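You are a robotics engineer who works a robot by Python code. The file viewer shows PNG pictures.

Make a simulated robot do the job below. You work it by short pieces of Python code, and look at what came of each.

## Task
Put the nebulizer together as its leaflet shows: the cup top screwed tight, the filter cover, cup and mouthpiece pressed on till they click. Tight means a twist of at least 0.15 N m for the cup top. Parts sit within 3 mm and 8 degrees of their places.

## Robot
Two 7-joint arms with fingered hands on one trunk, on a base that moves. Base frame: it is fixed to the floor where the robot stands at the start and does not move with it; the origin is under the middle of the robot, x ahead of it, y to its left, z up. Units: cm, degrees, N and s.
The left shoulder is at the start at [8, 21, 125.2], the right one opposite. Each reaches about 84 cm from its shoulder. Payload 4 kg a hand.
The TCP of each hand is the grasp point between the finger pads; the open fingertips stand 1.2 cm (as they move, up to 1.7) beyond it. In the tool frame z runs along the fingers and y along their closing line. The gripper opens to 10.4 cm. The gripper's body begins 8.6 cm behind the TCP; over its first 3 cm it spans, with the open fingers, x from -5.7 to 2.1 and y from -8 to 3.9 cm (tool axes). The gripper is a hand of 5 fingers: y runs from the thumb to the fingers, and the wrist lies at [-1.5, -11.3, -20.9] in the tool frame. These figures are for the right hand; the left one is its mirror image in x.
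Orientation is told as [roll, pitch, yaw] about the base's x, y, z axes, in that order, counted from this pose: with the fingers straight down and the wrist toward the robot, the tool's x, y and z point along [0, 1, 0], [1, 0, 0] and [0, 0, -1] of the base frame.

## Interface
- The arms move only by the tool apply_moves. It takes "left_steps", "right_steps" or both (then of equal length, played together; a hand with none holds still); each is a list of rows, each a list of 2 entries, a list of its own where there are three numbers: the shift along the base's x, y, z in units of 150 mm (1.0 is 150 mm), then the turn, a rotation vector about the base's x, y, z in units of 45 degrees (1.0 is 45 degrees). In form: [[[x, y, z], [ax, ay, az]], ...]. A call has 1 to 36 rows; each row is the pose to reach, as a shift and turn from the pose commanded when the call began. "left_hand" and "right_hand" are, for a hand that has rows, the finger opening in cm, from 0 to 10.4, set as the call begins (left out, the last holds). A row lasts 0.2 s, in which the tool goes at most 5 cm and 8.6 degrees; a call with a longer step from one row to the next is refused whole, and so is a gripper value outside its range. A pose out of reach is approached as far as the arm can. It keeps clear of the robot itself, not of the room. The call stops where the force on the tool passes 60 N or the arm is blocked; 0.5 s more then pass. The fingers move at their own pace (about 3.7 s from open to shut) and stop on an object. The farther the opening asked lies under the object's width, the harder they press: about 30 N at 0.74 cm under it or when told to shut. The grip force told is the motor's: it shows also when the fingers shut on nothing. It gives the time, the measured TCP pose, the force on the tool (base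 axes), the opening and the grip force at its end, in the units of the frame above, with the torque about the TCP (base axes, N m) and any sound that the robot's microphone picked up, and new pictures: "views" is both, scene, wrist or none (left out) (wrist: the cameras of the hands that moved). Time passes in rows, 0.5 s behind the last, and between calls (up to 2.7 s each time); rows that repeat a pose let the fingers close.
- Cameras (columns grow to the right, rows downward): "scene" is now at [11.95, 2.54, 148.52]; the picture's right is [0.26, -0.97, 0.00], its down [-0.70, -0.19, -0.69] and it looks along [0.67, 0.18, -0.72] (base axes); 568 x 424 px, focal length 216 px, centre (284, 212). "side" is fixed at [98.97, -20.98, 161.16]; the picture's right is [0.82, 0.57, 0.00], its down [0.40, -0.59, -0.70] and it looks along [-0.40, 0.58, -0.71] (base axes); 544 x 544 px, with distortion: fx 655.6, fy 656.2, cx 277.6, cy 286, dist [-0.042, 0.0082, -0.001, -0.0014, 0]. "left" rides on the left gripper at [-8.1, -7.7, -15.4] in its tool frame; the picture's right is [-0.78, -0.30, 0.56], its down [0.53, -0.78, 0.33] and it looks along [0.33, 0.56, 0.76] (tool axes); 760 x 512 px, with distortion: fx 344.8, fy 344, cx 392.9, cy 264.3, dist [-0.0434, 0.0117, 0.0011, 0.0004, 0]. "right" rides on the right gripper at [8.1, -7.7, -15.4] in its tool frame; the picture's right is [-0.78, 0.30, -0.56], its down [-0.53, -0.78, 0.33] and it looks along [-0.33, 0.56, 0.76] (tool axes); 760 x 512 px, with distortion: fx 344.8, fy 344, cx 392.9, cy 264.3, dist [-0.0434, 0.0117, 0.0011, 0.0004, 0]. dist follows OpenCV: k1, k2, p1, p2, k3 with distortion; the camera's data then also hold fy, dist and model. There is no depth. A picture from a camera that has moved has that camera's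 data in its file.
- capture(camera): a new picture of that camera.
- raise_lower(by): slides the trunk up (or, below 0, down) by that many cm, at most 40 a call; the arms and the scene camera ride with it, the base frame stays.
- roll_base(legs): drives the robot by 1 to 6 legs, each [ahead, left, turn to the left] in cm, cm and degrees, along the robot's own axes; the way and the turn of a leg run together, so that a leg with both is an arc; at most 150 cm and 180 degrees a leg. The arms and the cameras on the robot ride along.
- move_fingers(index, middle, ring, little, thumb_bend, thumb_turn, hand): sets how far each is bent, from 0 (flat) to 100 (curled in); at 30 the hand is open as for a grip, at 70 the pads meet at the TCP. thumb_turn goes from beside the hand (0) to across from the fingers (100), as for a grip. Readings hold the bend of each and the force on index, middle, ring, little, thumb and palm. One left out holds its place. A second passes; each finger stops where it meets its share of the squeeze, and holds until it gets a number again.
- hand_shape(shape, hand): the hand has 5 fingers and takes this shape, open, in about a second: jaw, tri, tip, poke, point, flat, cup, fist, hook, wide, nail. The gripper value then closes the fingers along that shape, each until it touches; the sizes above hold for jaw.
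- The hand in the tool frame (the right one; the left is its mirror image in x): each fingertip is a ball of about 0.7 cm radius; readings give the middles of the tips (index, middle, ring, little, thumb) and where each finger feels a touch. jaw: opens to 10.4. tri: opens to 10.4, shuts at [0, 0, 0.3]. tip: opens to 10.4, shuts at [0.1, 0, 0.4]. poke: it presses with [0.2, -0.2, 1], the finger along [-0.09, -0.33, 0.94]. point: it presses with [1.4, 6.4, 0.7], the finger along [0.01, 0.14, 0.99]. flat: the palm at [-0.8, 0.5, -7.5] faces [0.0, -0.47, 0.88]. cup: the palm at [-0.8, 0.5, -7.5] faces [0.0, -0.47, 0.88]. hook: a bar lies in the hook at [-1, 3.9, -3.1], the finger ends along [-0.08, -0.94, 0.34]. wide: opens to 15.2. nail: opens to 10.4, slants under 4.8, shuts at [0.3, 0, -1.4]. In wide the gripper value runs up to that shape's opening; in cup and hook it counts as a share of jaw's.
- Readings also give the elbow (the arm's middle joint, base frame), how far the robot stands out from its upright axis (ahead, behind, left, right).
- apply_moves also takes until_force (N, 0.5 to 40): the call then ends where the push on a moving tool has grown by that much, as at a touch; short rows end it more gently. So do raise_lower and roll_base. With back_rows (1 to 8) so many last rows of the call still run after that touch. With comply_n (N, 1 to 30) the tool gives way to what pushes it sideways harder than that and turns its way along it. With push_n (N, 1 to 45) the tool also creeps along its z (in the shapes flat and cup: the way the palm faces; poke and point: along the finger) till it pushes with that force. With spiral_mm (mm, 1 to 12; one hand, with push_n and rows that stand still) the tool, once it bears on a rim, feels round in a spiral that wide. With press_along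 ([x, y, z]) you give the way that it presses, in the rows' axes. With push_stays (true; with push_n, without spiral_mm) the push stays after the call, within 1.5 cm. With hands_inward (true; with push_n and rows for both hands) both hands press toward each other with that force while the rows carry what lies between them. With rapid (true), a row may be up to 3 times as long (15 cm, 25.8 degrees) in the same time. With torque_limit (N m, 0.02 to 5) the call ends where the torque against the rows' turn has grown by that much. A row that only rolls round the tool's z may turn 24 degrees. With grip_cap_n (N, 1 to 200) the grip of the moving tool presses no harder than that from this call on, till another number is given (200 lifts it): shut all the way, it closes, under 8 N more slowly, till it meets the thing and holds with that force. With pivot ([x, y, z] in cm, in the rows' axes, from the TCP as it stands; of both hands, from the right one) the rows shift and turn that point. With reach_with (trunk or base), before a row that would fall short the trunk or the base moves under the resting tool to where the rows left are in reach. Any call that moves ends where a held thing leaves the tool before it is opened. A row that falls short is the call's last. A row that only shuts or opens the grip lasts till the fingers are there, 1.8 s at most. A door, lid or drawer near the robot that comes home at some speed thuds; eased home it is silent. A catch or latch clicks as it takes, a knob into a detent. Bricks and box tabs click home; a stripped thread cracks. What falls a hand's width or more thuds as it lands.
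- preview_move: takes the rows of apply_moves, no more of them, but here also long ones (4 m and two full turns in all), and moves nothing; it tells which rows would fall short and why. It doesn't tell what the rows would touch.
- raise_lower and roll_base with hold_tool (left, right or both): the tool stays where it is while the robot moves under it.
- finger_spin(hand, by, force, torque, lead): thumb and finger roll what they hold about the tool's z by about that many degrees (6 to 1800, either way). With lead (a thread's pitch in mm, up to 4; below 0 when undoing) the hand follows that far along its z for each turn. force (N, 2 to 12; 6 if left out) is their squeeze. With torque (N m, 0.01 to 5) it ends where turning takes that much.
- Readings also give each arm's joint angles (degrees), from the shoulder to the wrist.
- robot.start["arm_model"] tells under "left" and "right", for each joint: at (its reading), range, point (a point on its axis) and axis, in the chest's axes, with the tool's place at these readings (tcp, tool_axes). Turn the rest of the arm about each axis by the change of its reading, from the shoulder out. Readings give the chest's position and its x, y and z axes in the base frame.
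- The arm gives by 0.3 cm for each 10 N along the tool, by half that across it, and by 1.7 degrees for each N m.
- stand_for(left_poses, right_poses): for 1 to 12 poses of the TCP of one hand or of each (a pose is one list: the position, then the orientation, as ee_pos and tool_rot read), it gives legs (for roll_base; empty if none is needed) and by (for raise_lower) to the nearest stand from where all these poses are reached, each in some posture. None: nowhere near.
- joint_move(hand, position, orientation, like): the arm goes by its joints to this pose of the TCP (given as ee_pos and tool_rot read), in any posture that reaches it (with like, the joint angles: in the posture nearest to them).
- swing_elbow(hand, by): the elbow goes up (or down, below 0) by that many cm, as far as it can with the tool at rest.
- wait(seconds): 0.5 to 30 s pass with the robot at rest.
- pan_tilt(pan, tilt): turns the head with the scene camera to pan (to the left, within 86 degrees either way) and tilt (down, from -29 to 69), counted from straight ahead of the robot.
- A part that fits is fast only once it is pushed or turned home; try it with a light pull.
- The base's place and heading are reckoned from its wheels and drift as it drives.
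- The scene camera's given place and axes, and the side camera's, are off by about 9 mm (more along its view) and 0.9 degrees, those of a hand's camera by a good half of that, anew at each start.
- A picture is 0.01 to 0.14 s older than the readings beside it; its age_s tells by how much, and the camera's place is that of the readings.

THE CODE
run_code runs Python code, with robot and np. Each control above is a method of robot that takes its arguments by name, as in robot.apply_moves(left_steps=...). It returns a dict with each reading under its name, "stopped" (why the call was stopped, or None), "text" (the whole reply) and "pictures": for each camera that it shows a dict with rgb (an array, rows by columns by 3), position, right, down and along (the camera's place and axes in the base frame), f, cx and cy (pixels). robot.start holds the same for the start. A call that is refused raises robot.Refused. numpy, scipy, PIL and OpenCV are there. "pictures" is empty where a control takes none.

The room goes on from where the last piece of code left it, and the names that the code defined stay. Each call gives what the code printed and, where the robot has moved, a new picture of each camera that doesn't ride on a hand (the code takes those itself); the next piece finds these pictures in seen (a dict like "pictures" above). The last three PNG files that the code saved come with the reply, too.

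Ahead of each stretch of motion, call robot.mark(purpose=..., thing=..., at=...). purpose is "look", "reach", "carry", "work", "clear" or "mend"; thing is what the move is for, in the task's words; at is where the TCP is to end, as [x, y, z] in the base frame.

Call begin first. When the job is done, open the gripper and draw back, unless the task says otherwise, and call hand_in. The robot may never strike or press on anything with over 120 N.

Request:
begin()

```text
The code runs in /workdir/runs/start0.
time: 0.0
left_ee_pos: [31.42, 32.89, 112.36]
left_tool_rot: [0.0, 0.2, 0.0]
left_contact_force: [0.3, -0.1, 0.5]
left_ft_torque: [0.02, 0.0, 0.0]
left_finger_gap: 10.4
left_finger_force: 0.1
left_shape: jaw
left_bend: [30.0, 30.0, 30.0, 30.0, 30.0, 97.0]
left_finger forces: [0.0, 0.1, 0.0, 0.0, 0.0, 0.0]
left_fingertips: [[-0.55, 5.81, 0.32], [1.09, 5.94, 0.51], [2.78, 5.97, 0.02], [4.3, 5.69, -1.83], [0.03, -5.96, 0.19]]
left_joint angles: [-84.2, -66.5, 132.8, 134.3, 82.0, -103.7, 23.8]
left_elbow: [4.03, 47.78, 112.0]
right_ee_pos: [55.53, 1.1, 119.46]
right_tool_rot: [-0.1, 0.0, 0.0]
right_contact_force: [-0.8, -0.2, -0.1]
right_ft_torque: [-0.02, 0.0, 0.03]
right_finger_gap: 10.37
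right_finger_force: 0.1
right_shape: jaw
right_bend: [30.0, 30.0, 30.0, 30.0, 30.0, 97.0]
right_finger forces: [0.0, 0.0, 0.1, 0.0, 0.0, 0.0]
right_fingertips: [[0.65, 5.77, 0.32], [-1.11, 5.9, 0.34], [-2.79, 5.94, 0.07], [-4.3, 5.7, -1.93], [0.02, -5.98, 0.29]]
right_joint angles: [-32.7, 71.0, 4.4, 78.5, -23.9, -113.8, 13.2]
right_elbow: [31.43, -5.67, 113.41]
trunk travel left (down, up): [-62.7, 21.3]
robot x, y, heading: [0.18, -0.03, -0.0]
stands out: [63.1, 27.0, 54.7, 29.7]
chest position: [0.28, 0.29, 125.18]
chest axes: [[1.0, 0.0, -0.0021], [0.0, 1.0, -0.0015], [0.0021, 0.0015, 1.0]]
head pan, tilt: [15.0, 46.0]
at 0 s; pictures: scene, side
```

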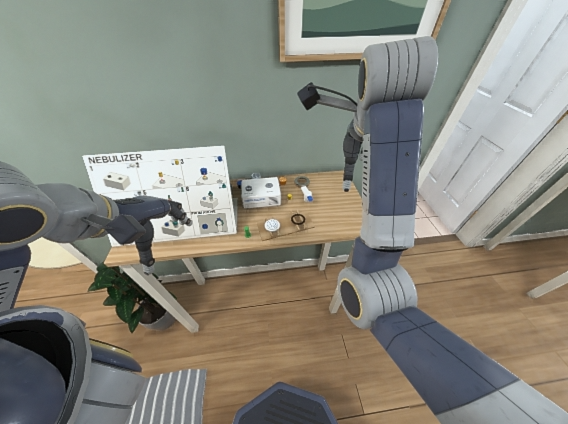

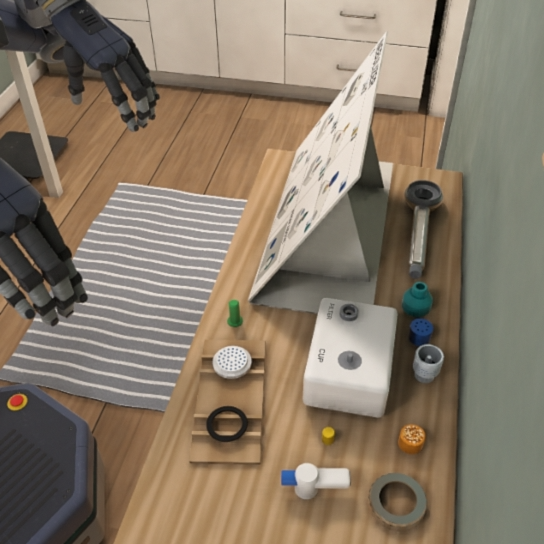

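```python
import cv2, json
from PIL import Image
print({k:(type(v)) for k,v in robot.start.items()})
P={}
for c in ['scene','side','left','right']:
    r=robot.capture(camera=c)
    P[c]=r['pictures'][c]
    print(c,{k:v for k,v in P[c].items() if k!='rgb'})
def save(img,name,box=None,s=1):
    if box: img=img[box[1]:box[3],box[0]:box[2]]
    img=cv2.resize(np.ascontiguousarray(img),None,fx=s,fy=s,interpolation=cv2.INTER_CUBIC)
    Image.fromarray(img).save(name)
save(P['scene']['rgb'],'a.png',(70,135,250,255),6)
save(P['left']['rgb'],'b.png',None,1.5)
save(P['right']['rgb'],'c.png',None,1.5)
print(robot.start['arm_model'])
```

```text
{'stopped': <class 'NoneType'>, 'text': <class 'str'>, 'time': <class 'float'>, 'left_ee_pos': <class 'list'>, 'left_tool_rot': <class 'list'>, 'left_contact_force': <class 'list'>, 'left_ft_torque': <class 'list'>, 'left_finger_gap': <class 'float'>, 'left_finger_force': <class 'float'>, 'left_shape': <class 'str'>, 'left_bend': <class 'list'>, 'left_finger forces': <class 'list'>, 'left_fingertips': <class 'list'>, 'left_joint angles': <class 'list'>, 'left_elbow': <class 'list'>, 'right_ee_pos': <class 'list'>, 'right_tool_rot': <class 'list'>, 'right_contact_force': <class 'list'>, 'right_ft_torque': <class 'list'>, 'right_finger_gap': <class 'float'>, 'right_finger_force': <class 'float'>, 'right_shape': <class 'str'>, 'right_bend': <class 'list'>, 'right_finger forces': <class 'list'>, 'right_fingertips': <class 'list'>, 'right_joint angles': <class 'list'>, 'right_elbow': <class 'list'>, 'trunk travel left (down, up)': <class 'list'>, 'robot x, y, heading': <class 'list'>, 'stands out': <class 'list'>, 'chest position': <class 'list'>, 'chest axes': <class 'list'>, 'head pan, tilt': <class 'list'>, 'pictures': <class 'dict'>, 'arm_model':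 <class 'dict'>}
scene {'position': array([ 11.95,   2.54, 148.52]), 'right': array([ 0.2592, -0.9658,  0.001 ]), 'down': array([-0.6957, -0.1874, -0.6934]), 'along': array([ 0.6699,  0.1791, -0.7205]), 'f': 216.1, 'cx': 284.0, 'cy': 212.0, 'age_s': 0.028}
side {'position': array([ 98.97, -20.98, 161.16]), 'right': array([0.825 , 0.5652, 0.    ]), 'down': array([ 0.4022, -0.587 , -0.7026]), 'along': array([-0.3971,  0.5796, -0.7116]), 'f': 655.6, 'cx': 277.6, 'cy': 286.0, 'fy': 656.2, 'dist': array([-0.042 ,  0.0082, -0.001 , -0.0014,  0.    ]), 'model': 'radial', 'age_s': 0.094}
left {'position': array([ 23.78,  24.99, 127.89]), 'right': array([-0.2959, -0.7775, -0.5549]), 'down': array([-0.7774,  0.5336, -0.3331]), 'along': array([ 0.5551,  0.3328, -0.7623]), 'f': 344.8, 'cx': 392.9, 'cy': 264.3, 'fy': 344.0, 'dist': array([-0.0434,  0.0117,  0.0011,  0.0004,  0.    ]), 'model': 'radial', 'age_s': 0.036}
right {'position': array([ 47.75,   9.29, 134.66]), 'right': array([ 0.2954, -0.775 ,  0.5586]), 'down': array([-0.778 , -0.5345, -0.3303]), 'along': array([ 0.5546, -0.337 , -0.7609]), 'f': 344.8, 'cx': 392.9, 'cy': 264.3, 'fy': 344.0, 'dist': array([-0.0434,  0.0117,  0.0011,  0.0004,  0.    ]), 'model': 'radial', 'age_s': 0.026}
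{'left': {'at': [-84.18, -66.5, 132.84, 134.32, 82.01, -103.7, 23.78], 'range': [[-107.0, 107.0], [-66.0, 124.0], [-147.0, 147.0], [2.0, 147.0], [-164.0, 164.0], [-115.0, 115.0], [-172.0, 172.0]], 'point': [[7.73, 20.8, 7.06], [7.74, 20.81, 0.06], [6.91, 29.02, -3.52], [3.57, 47.51, -13.12], [8.16, 41.96, -6.46], [19.7, 33.95, 8.33], [23.92, 33.96, 2.76]], 'axis': [[-0.0021, -0.0015, 1.0], [-0.9948, -0.1014, -0.0022], [0.0922, -0.913, 0.3975], [0.7075, -0.2208, -0.6713], [-0.5657, 0.3925, -0.7252], [-0.3212, -0.9149, -0.2446], [-0.6039, -0.0011, 0.7971]], 'slides': [False, False, False, False, False, False, False], 'tcp': [31.1, 32.48, -12.56], 'tool_axes': [[-0.0003, 1.0, 0.0012], [1.0, 0.0003, 0.0026], [0.0026, 0.0012, -1.0]]}, 'right': {'at': [-32.69, 71.02, 4.45, 78.48, -23.93, -113.83, 13.23], 'range': [[-107.0, 107.0], [-66.0, 124.0], [-147.0, 147.0], [2.0, 147.0], [-164.0, 164.0], [-115.0, 115.0], [-172.0, 172.0]], 'point': [[7.73, -21.2, 6.99], [7.74, -21.19, -0.01], [14.91, -16.59, -2.91], [31.01, -6.07, -11.58], [34.04, -5.03, -2.31], [43.54, -0.78, 15.24], [47.77, -0.78, 9.66]], 'axis': [[0.0021, 0.0015, -1.0], [0.5402, -0.8416, -0.0002], [0.7965, 0.5113, -0.3228], [0.5175, -0.8525, -0.0736], [0.4655, 0.2083, 0.8602], [0.1817, -0.9737, 0.1374], [0.6043, 0.0003, -0.7968]], 'slides': [False, False, False, False, False, False, False], 'tcp': [54.95, 0.73, -5.65], 'tool_axes': [[0.0006, 1.0, 0.0009], [1.0, -0.0006, 0.0031], [0.0031, 0.0009, -1.0]]}}
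at 0 s; pictures: a.png, b.png, c.png
```

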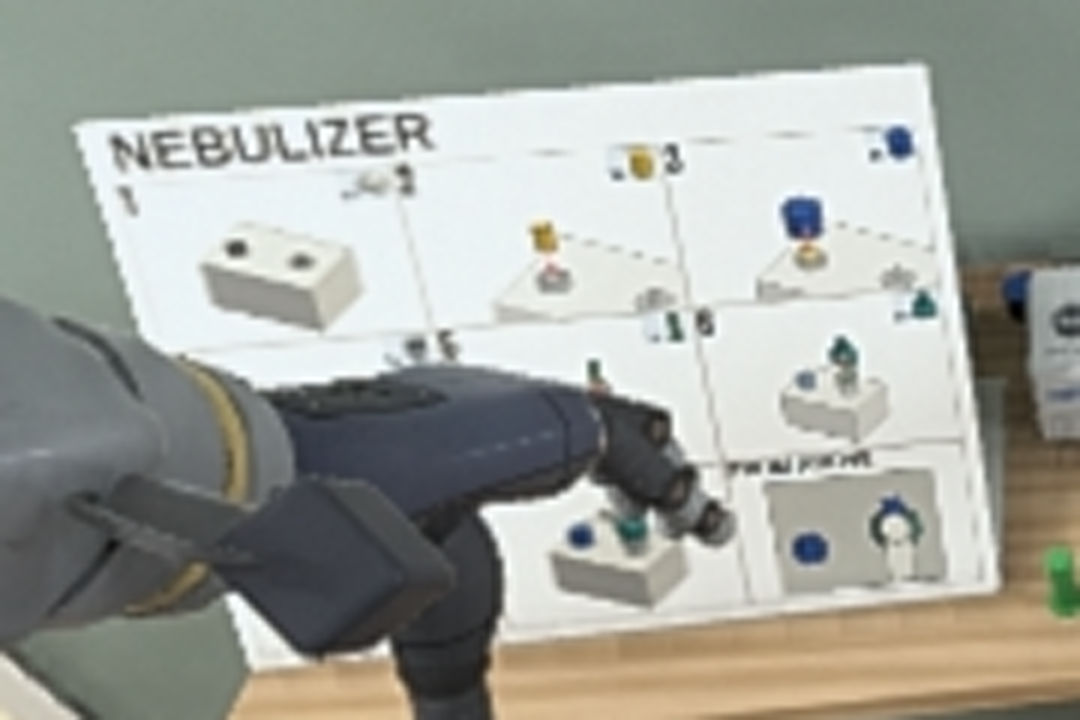

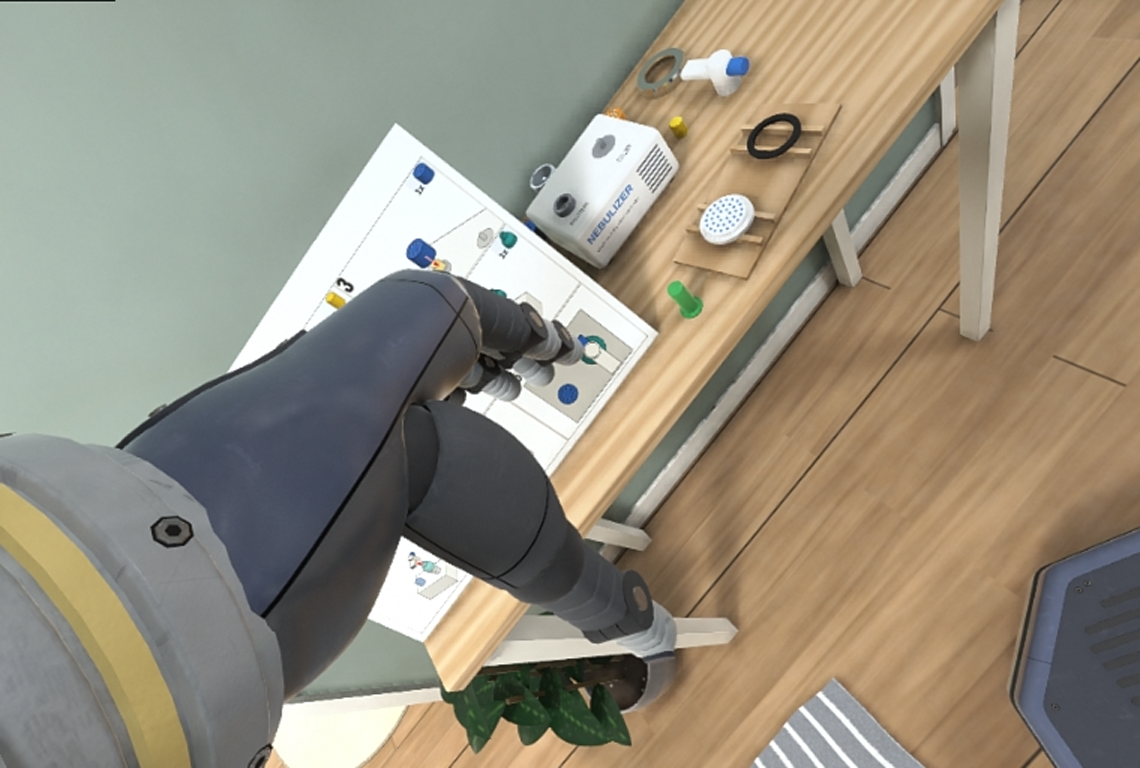

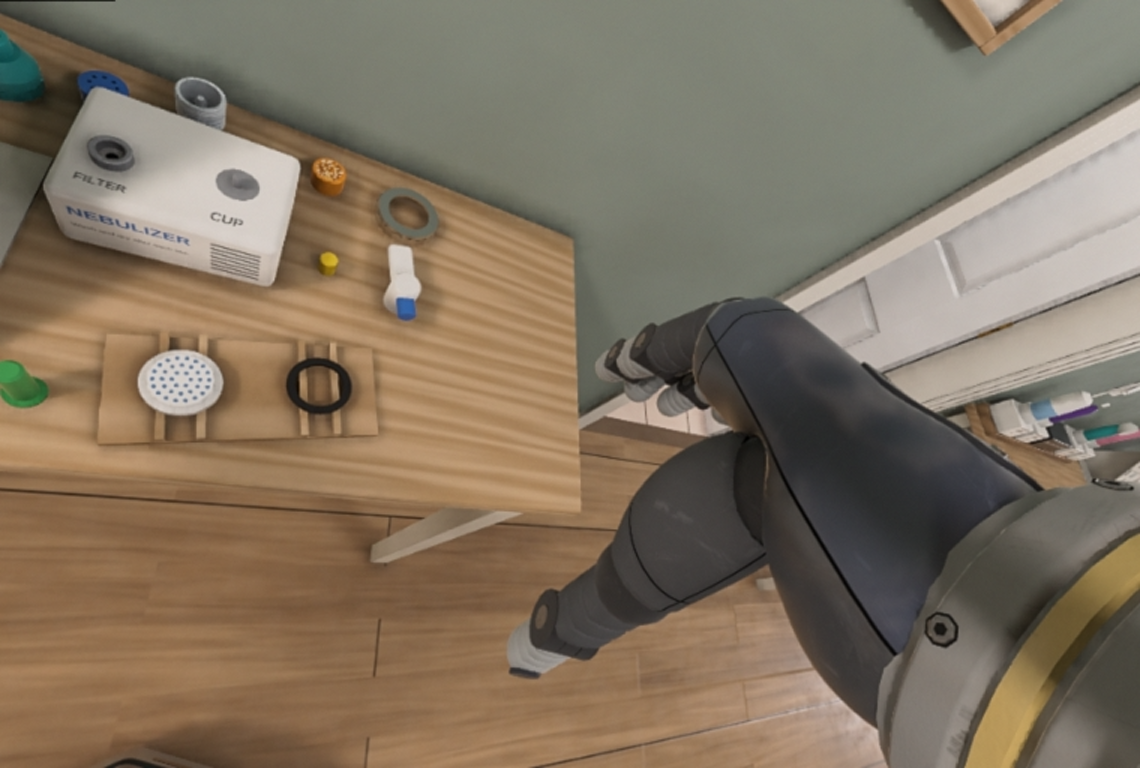

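```python
save(P['side']['rgb'],'a.png',(270,260,470,544),4)
save(P['side']['rgb'],'b.png',(230,20,450,320),4)
save(P['left']['rgb'],'c.png',(200,60,460,440),3.2)
```

```text
at 0 s; pictures: a.png, b.png, c.png
```

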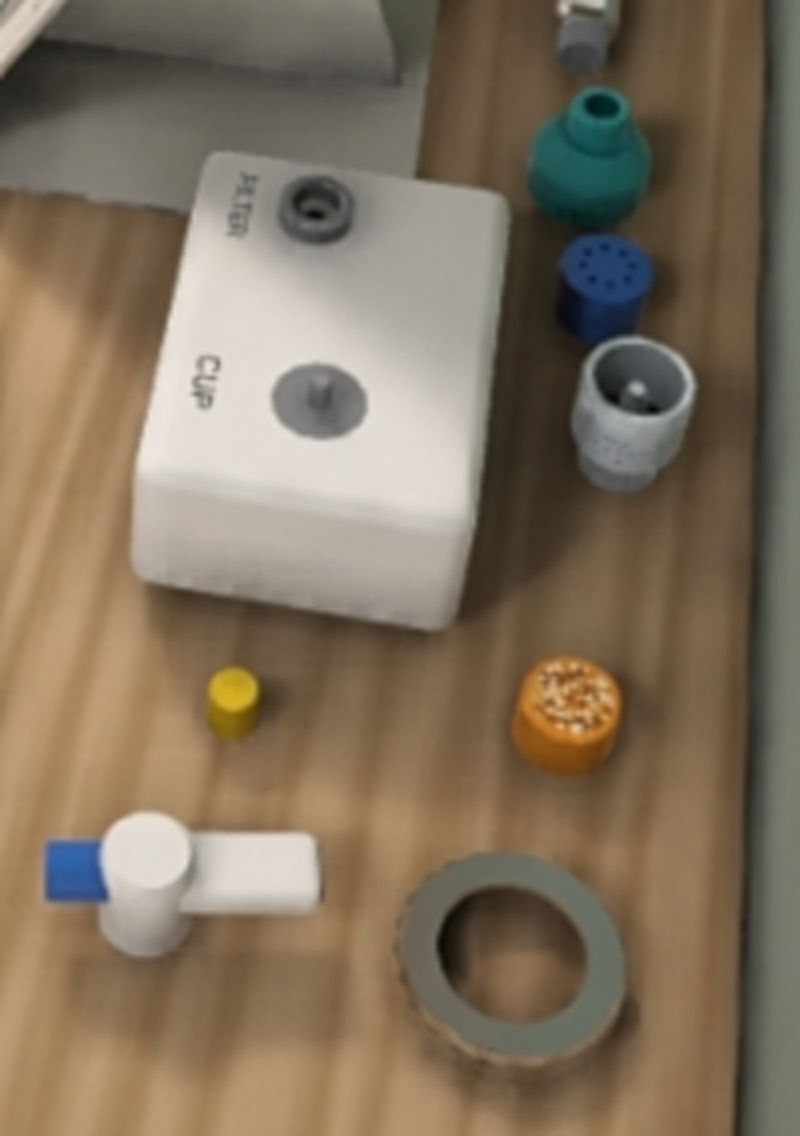

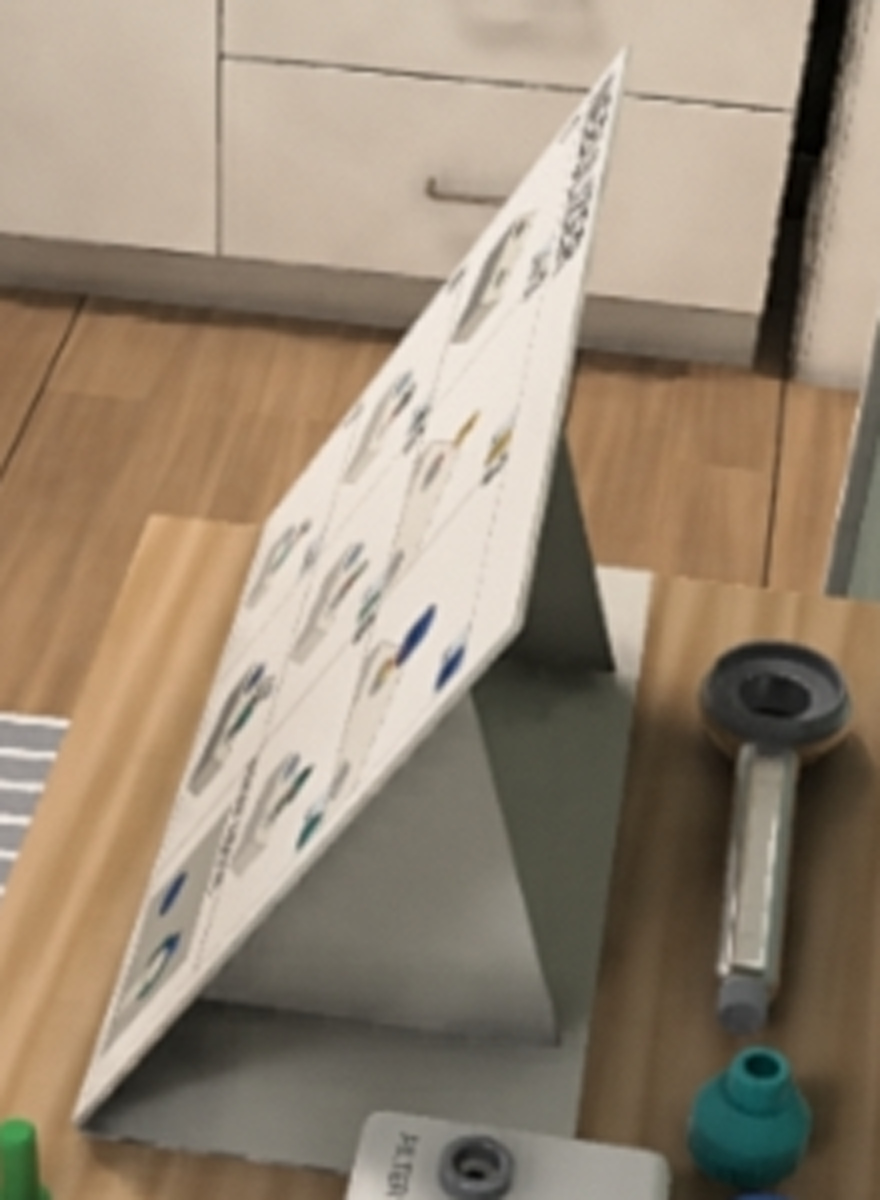

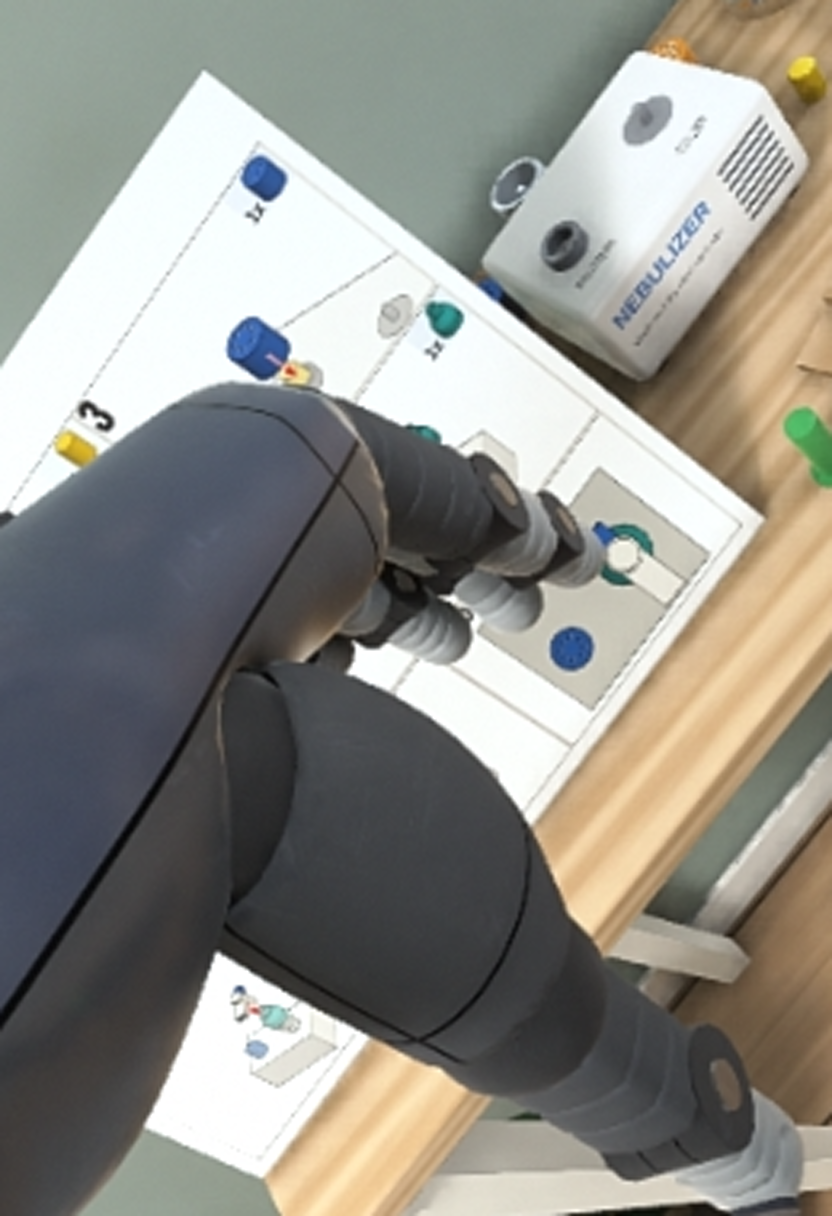

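```python
def KD(c):
    K=np.array([[c['f'],0,c['cx']],[0,c.get('fy',c['f']),c['cy']],[0,0,1.]])
    return K,np.array(c.get('dist',np.zeros(5)),float)
def Rc(c): return np.array([c['right'],c['down'],c['along']],float)
def ray(c,uv):
    K,D=KD(c)
    p=cv2.undistortPoints(np.array([[uv]],float),K,D)[0,0]
    d=Rc(c).T@np.array([p[0],p[1],1.]); return np.array(c['position'],float),d/np.linalg.norm(d)
def proj(c,X):
    K,D=KD(c); X=np.atleast_2d(np.array(X,float))
    Y=(X-np.array(c['position']))@Rc(c).T
    return cv2.projectPoints(Y,np.zeros(3),np.zeros(3),K,D)[0][:,0].squeeze()
def onz(c,uv,z):
    o,d=ray(c,uv); return o+d*(z-o[2])/d[2]
def tri(obs):
    A=np.zeros((3,3));b=np.zeros(3);rs=[]
    for c,uv in obs:
        o,d=ray(c,uv);M=np.eye(3)-np.outer(d,d);A+=M;b+=M@o;rs.append((o,M))
    X=np.linalg.solve(A,b)
    return X.round(2),[round(float(np.linalg.norm(M@(X-o))),2) for o,M in rs]
def grid(img,name,box,s,step=10):
    x0,y0,x1,y1=box
    im=cv2.resize(np.ascontiguousarray(img[y0:y1,x0:x1]),None,fx=s,fy=s,interpolation=cv2.INTER_CUBIC)
    for x in range((x0//step+1)*step,x1,step):
        X=int((x-x0+.5)*s); cv2.line(im,(X,0),(X,8),(255,0,0),1); cv2.putText(im,str(x),(X-12,20),0,0.4,(255,0,0),1)
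        for y in range((y0//step+1)*step,y1,step):
            cv2.circle(im,(X,int((y-y0+.5)*s)),1,(255,0,0),-1)
    for y in range((y0//step+1)*step,y1,step):
        Y=int((y-y0+.5)*s); cv2.line(im,(0,Y),(8,Y),(255,0,0),1); cv2.putText(im,str(y),(10,Y+4),0,0.4,(255,0,0),1)
    Image.fromarray(im).save(name)
def cap(c,n=6):
    ps=[robot.capture(camera=c)['pictures'][c] for i in range(n)]
    p=dict(ps[-1]); p['rgb']=np.mean([q['rgb'].astype(float) for q in ps],0).round().astype(np.uint8); return p
P0={c:cap(c) for c in ['scene','side','left','right']}
grid(P0['side']['rgb'],'a.png',(210,270,460,530),5)
grid(P0['right']['rgb'],'b.png',(0,10,310,300),4)
grid(P0['left']['rgb'],'c.png',(330,20,570,230),5)
```

```text
at 0 s; pictures: a.png, b.png, c.png
```

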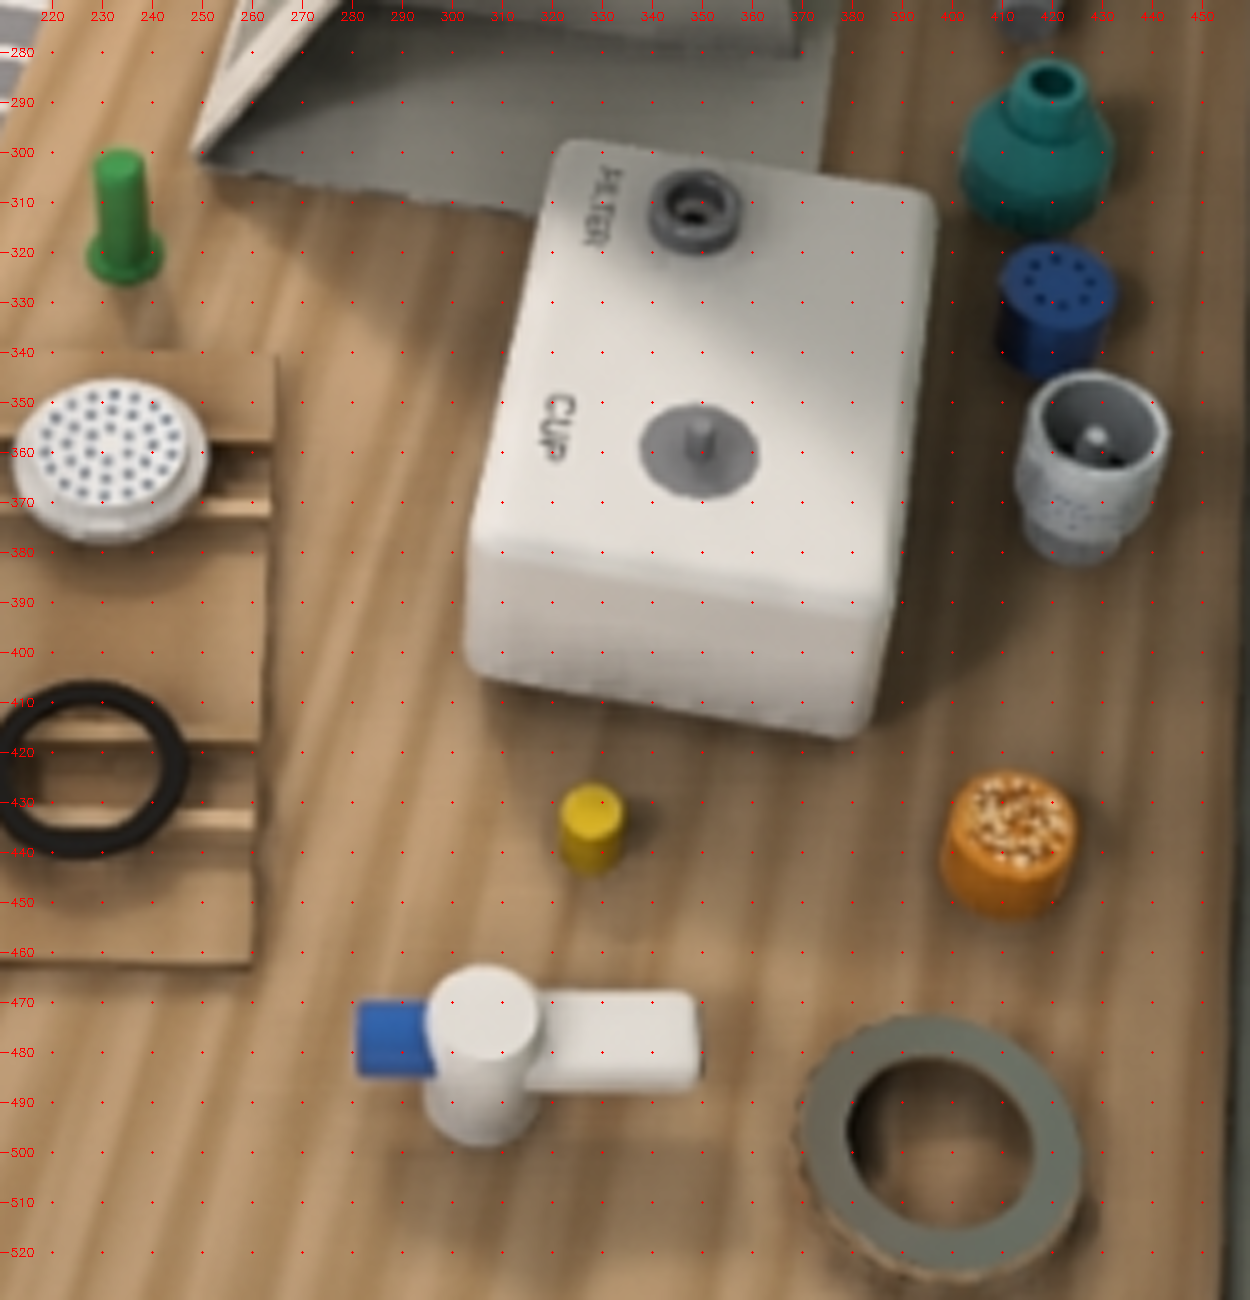

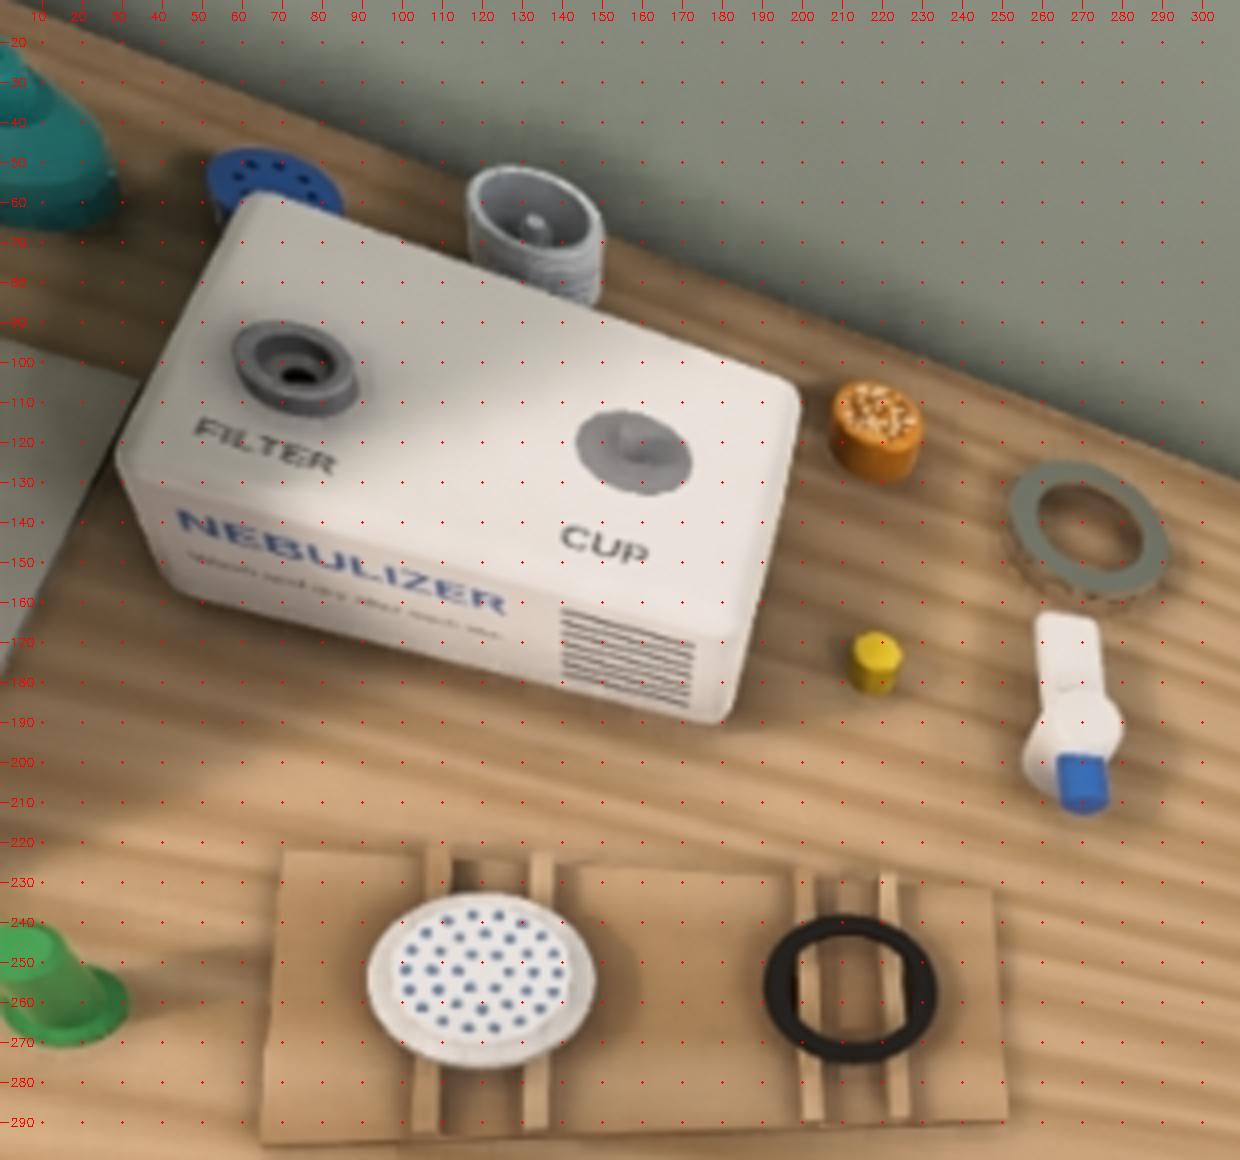

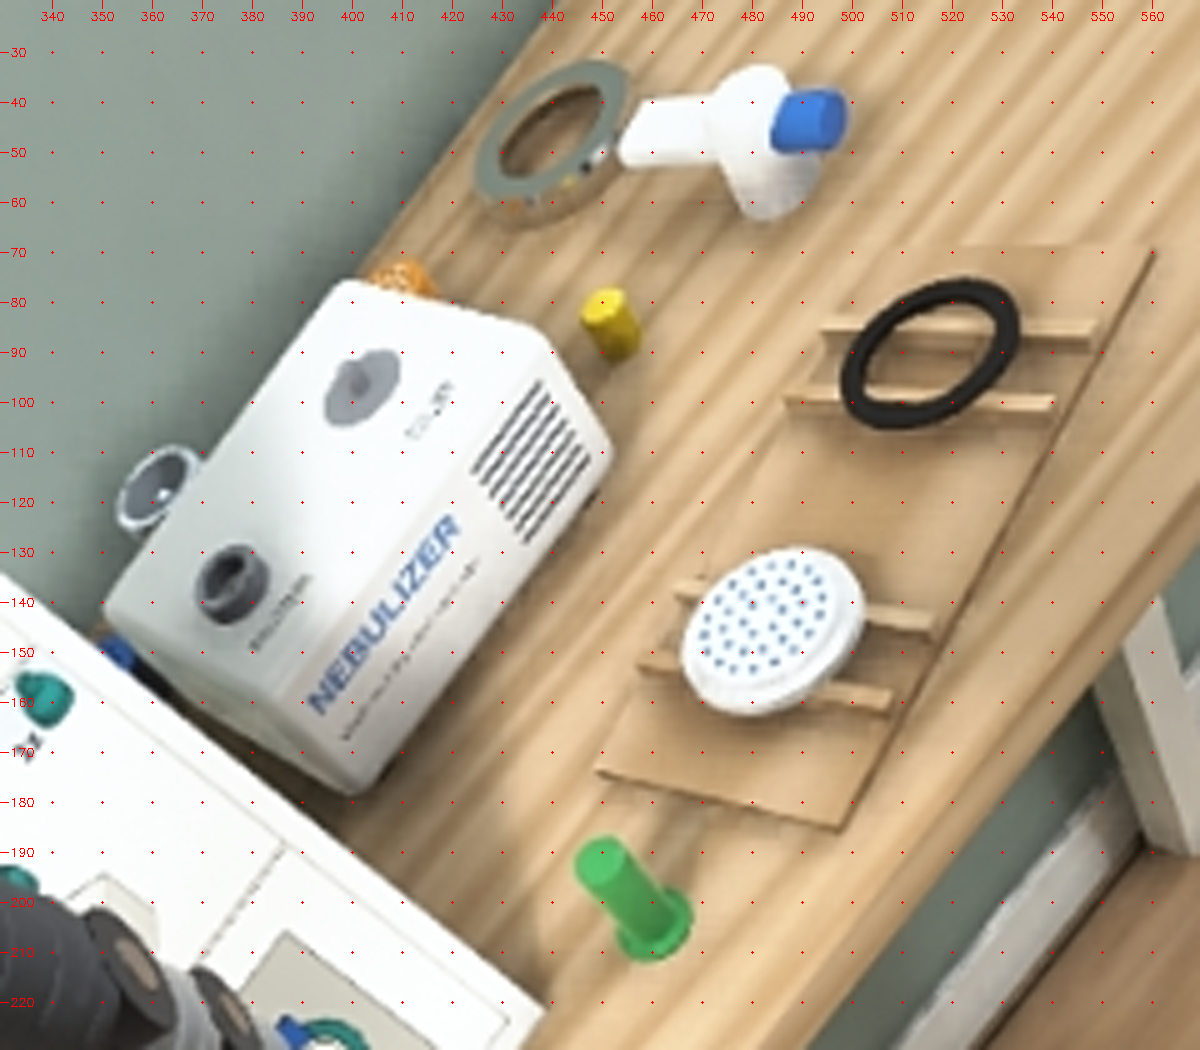

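```python
S,Rr,L=P0['side'],P0['right'],P0['left']
obs0={
'filter_top':dict(side=(327.8,431.8),right=(218.7,172.5),left=(450.4,81.5)),
'cupdisc':dict(side=(349.3,359.7),right=(157.8,122.3),left=(402,97)),
'holder_top':dict(side=(348.6,310.7),right=(72.2,99.7),left=(375.3,134.6)),
'cup_rim':dict(side=(429.2,354.8),right=(133,62.5),left=(361.3,117.3)),
'baffle_top':dict(side=(233.3,302.8),right=(5.5,247.5),left=(449.8,191.7)),
'baffle_bot':dict(side=(234.4,320.5),right=(16,261),left=(460.3,204)),
'mouth_top':dict(side=(306,472),right=(270.5,190.5),left=(479.5,40.5)),
'ring':dict(side=(226.5,423.2),right=(212,256.5),left=(515.5,90.2)),
'steel':dict(side=(397.7,498),right=(271.7,140.8),left=(440,45.7)),
'shower':dict(side=(231.5,358.5),right=(119.8,252.3),left=(482.3,142.8)),
'board1':dict(side=(264.6,340),right=(70,222),left=(449,174)),
'board2':dict(side=(259.7,462),right=(247.5,231.5)),
'orange':dict(side=(412,434),right=(218.8,113.3)),
'cover_top':dict(side=(421.2,326),right=(68,56.8)),
}
for k,o in obs0.items():
    print(k,tri([(P0[c],uv) for c,uv in o.items()]), tri([(P0[c],uv) for c,uv in o.items() if c!='left'])[0])
```

```text
filter_top (array([78.21, 19.89, 87.93]), [0.61, 0.68, 0.1]) [78.2  19.94 87.75]
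cupdisc (array([76.3 , 27.81, 93.04]), [0.69, 0.8, 0.17]) [76.28 27.96 92.72]
holder_top (array([72.13, 34.59, 93.74]), [0.79, 0.87, 0.21]) [72.1  34.9  93.28]
cup_rim (array([84.09, 36.55, 90.36]), [0.79, 0.91, 0.23]) [84.12 36.85 89.9 ]
baffle_top (array([55.98, 29.24, 90.26]), [0.8, 0.91, 0.13]) [56.   29.08 90.41]
baffle_bot (array([55.98, 29.23, 86.48]), [0.72, 0.9, 0.18]) [55.96 29.13 86.49]
mouth_top (array([79.42, 12.66, 89.67]), [0.63, 0.64, 0.05]) [79.42 12.7  89.57]
ring (array([66.61, 13.69, 87.88]), [0.53, 0.6, 0.07]) [66.59 13.68 87.83]
steel (array([89.78, 17.22, 87.23]), [0.56, 0.62, 0.2]) [89.82 17.38 86.86]
shower (array([61.18, 21.9 , 88.76]), [0.64, 0.73, 0.09]) [61.17 21.85 88.76]
board1 (array([62.1 , 28.45, 86.71]), [0.78, 0.81, 0.04]) [62.11 28.4  86.77]
board2 (array([73.05, 12.  , 86.73]), [0.59, 0.59]) [73.05 12.   86.73]
orange (array([87.38, 25.71, 87.7 ]), [0.7, 0.7]) [87.38 25.71 87.7 ]
cover_top (array([80.39, 42.73, 87.81]), [0.92, 0.92]) [80.39 42.73 87.81]
at 0 s; pictures: none, as the robot has not moved
```

```python
Sc=P0['scene']
zt=86.0
for n,uv in dict(frontL=(267,149),front2=(113,543),backL=(463,172),back2=(454,543)).items(): print(n,onz(S,uv,zt).round(1))
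for n,uv in dict(frontR=(580/1.5,512/1.5),backR=(573/1.5,238/1.5),front0=(0,472/1.5),back0=(0,15/1.5)).items(): print(n,onz(Rr,uv,zt).round(1))
lf={'TR':[(S,(230+520/4,20+625/4)),(L,(200+205/3.2,60+70/3.2)),(Sc,(70+925/6,135+63/6))],
'BR':[(S,(230+77/4,20+1120/4)),(L,(200+763/3.2,60+518/3.2)),(Sc,(70+1000/6,135+590/6))],
'TL':[(S,(230+627/4,20+45/4)),(Sc,(70+73/6,135+122/6))],
'BL':[(S,(230+270/4,20+520/4)),(L,(200+262/3.2,60+1175/3.2)),(Sc,(70+250/6,135+672/6))]}
LF={}
for k,o in lf.items():
    LF[k]=tri(o)[0]; print(k,tri(o))
def rect(c,corners,W=1200,H=840):
    a,b=np.meshgrid(np.linspace(-.03,1.03,W),np.linspace(-.03,1.03,H))
    K,D=KD(c)
    pts=cv2.undistortPoints(np.array([corners],float),K,D)[:,0]
    Hm=cv2.getPerspectiveTransform(np.float32([[0,0],[1,0],[1,1],[0,1]]),np.float32(pts))
    q=np.stack([a,b,np.ones_like(a)],-1).reshape(-1,3)@Hm.T
    uv=cv2.projectPoints(q/q[:,2:],np.zeros(3),np.zeros(3),K,D)[0].reshape(H,W,2).astype(np.float32)
    return cv2.remap(c['rgb'],uv[...,0],uv[...,1],cv2.INTER_CUBIC)
save(rect(S,[lf[k][0][1] for k in ['TL','TR','BR','BL']]),'a.png')
save(Sc['rgb'],'b.png',None,2.5)
```

```text
frontL [33.2 71.3 86. ]
front2 [65.  -5.4 86. ]
backL [69.3 86.6 86. ]
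back2 [98.  17.1 86. ]
frontR [ 69.3 -16.2  86. ]
backR [104.2  -1.3  86. ]
front0 [50.6 25.9 86. ]
back0 [81.2 50.9 86. ]
TR (array([ 69.84,  39.19, 112.53]), [0.73, 0.36, 0.69])
BR (array([55.54, 33.34, 86.45]), [1.2, 0.22, 1.42])
TL (array([ 53.02,  78.77, 112.53]), [0.36, 0.36])
BL (array([39.08, 72.74, 86.05]), [1.04, 0.5, 1.06])
at 0 s; pictures: a.png, b.png
```

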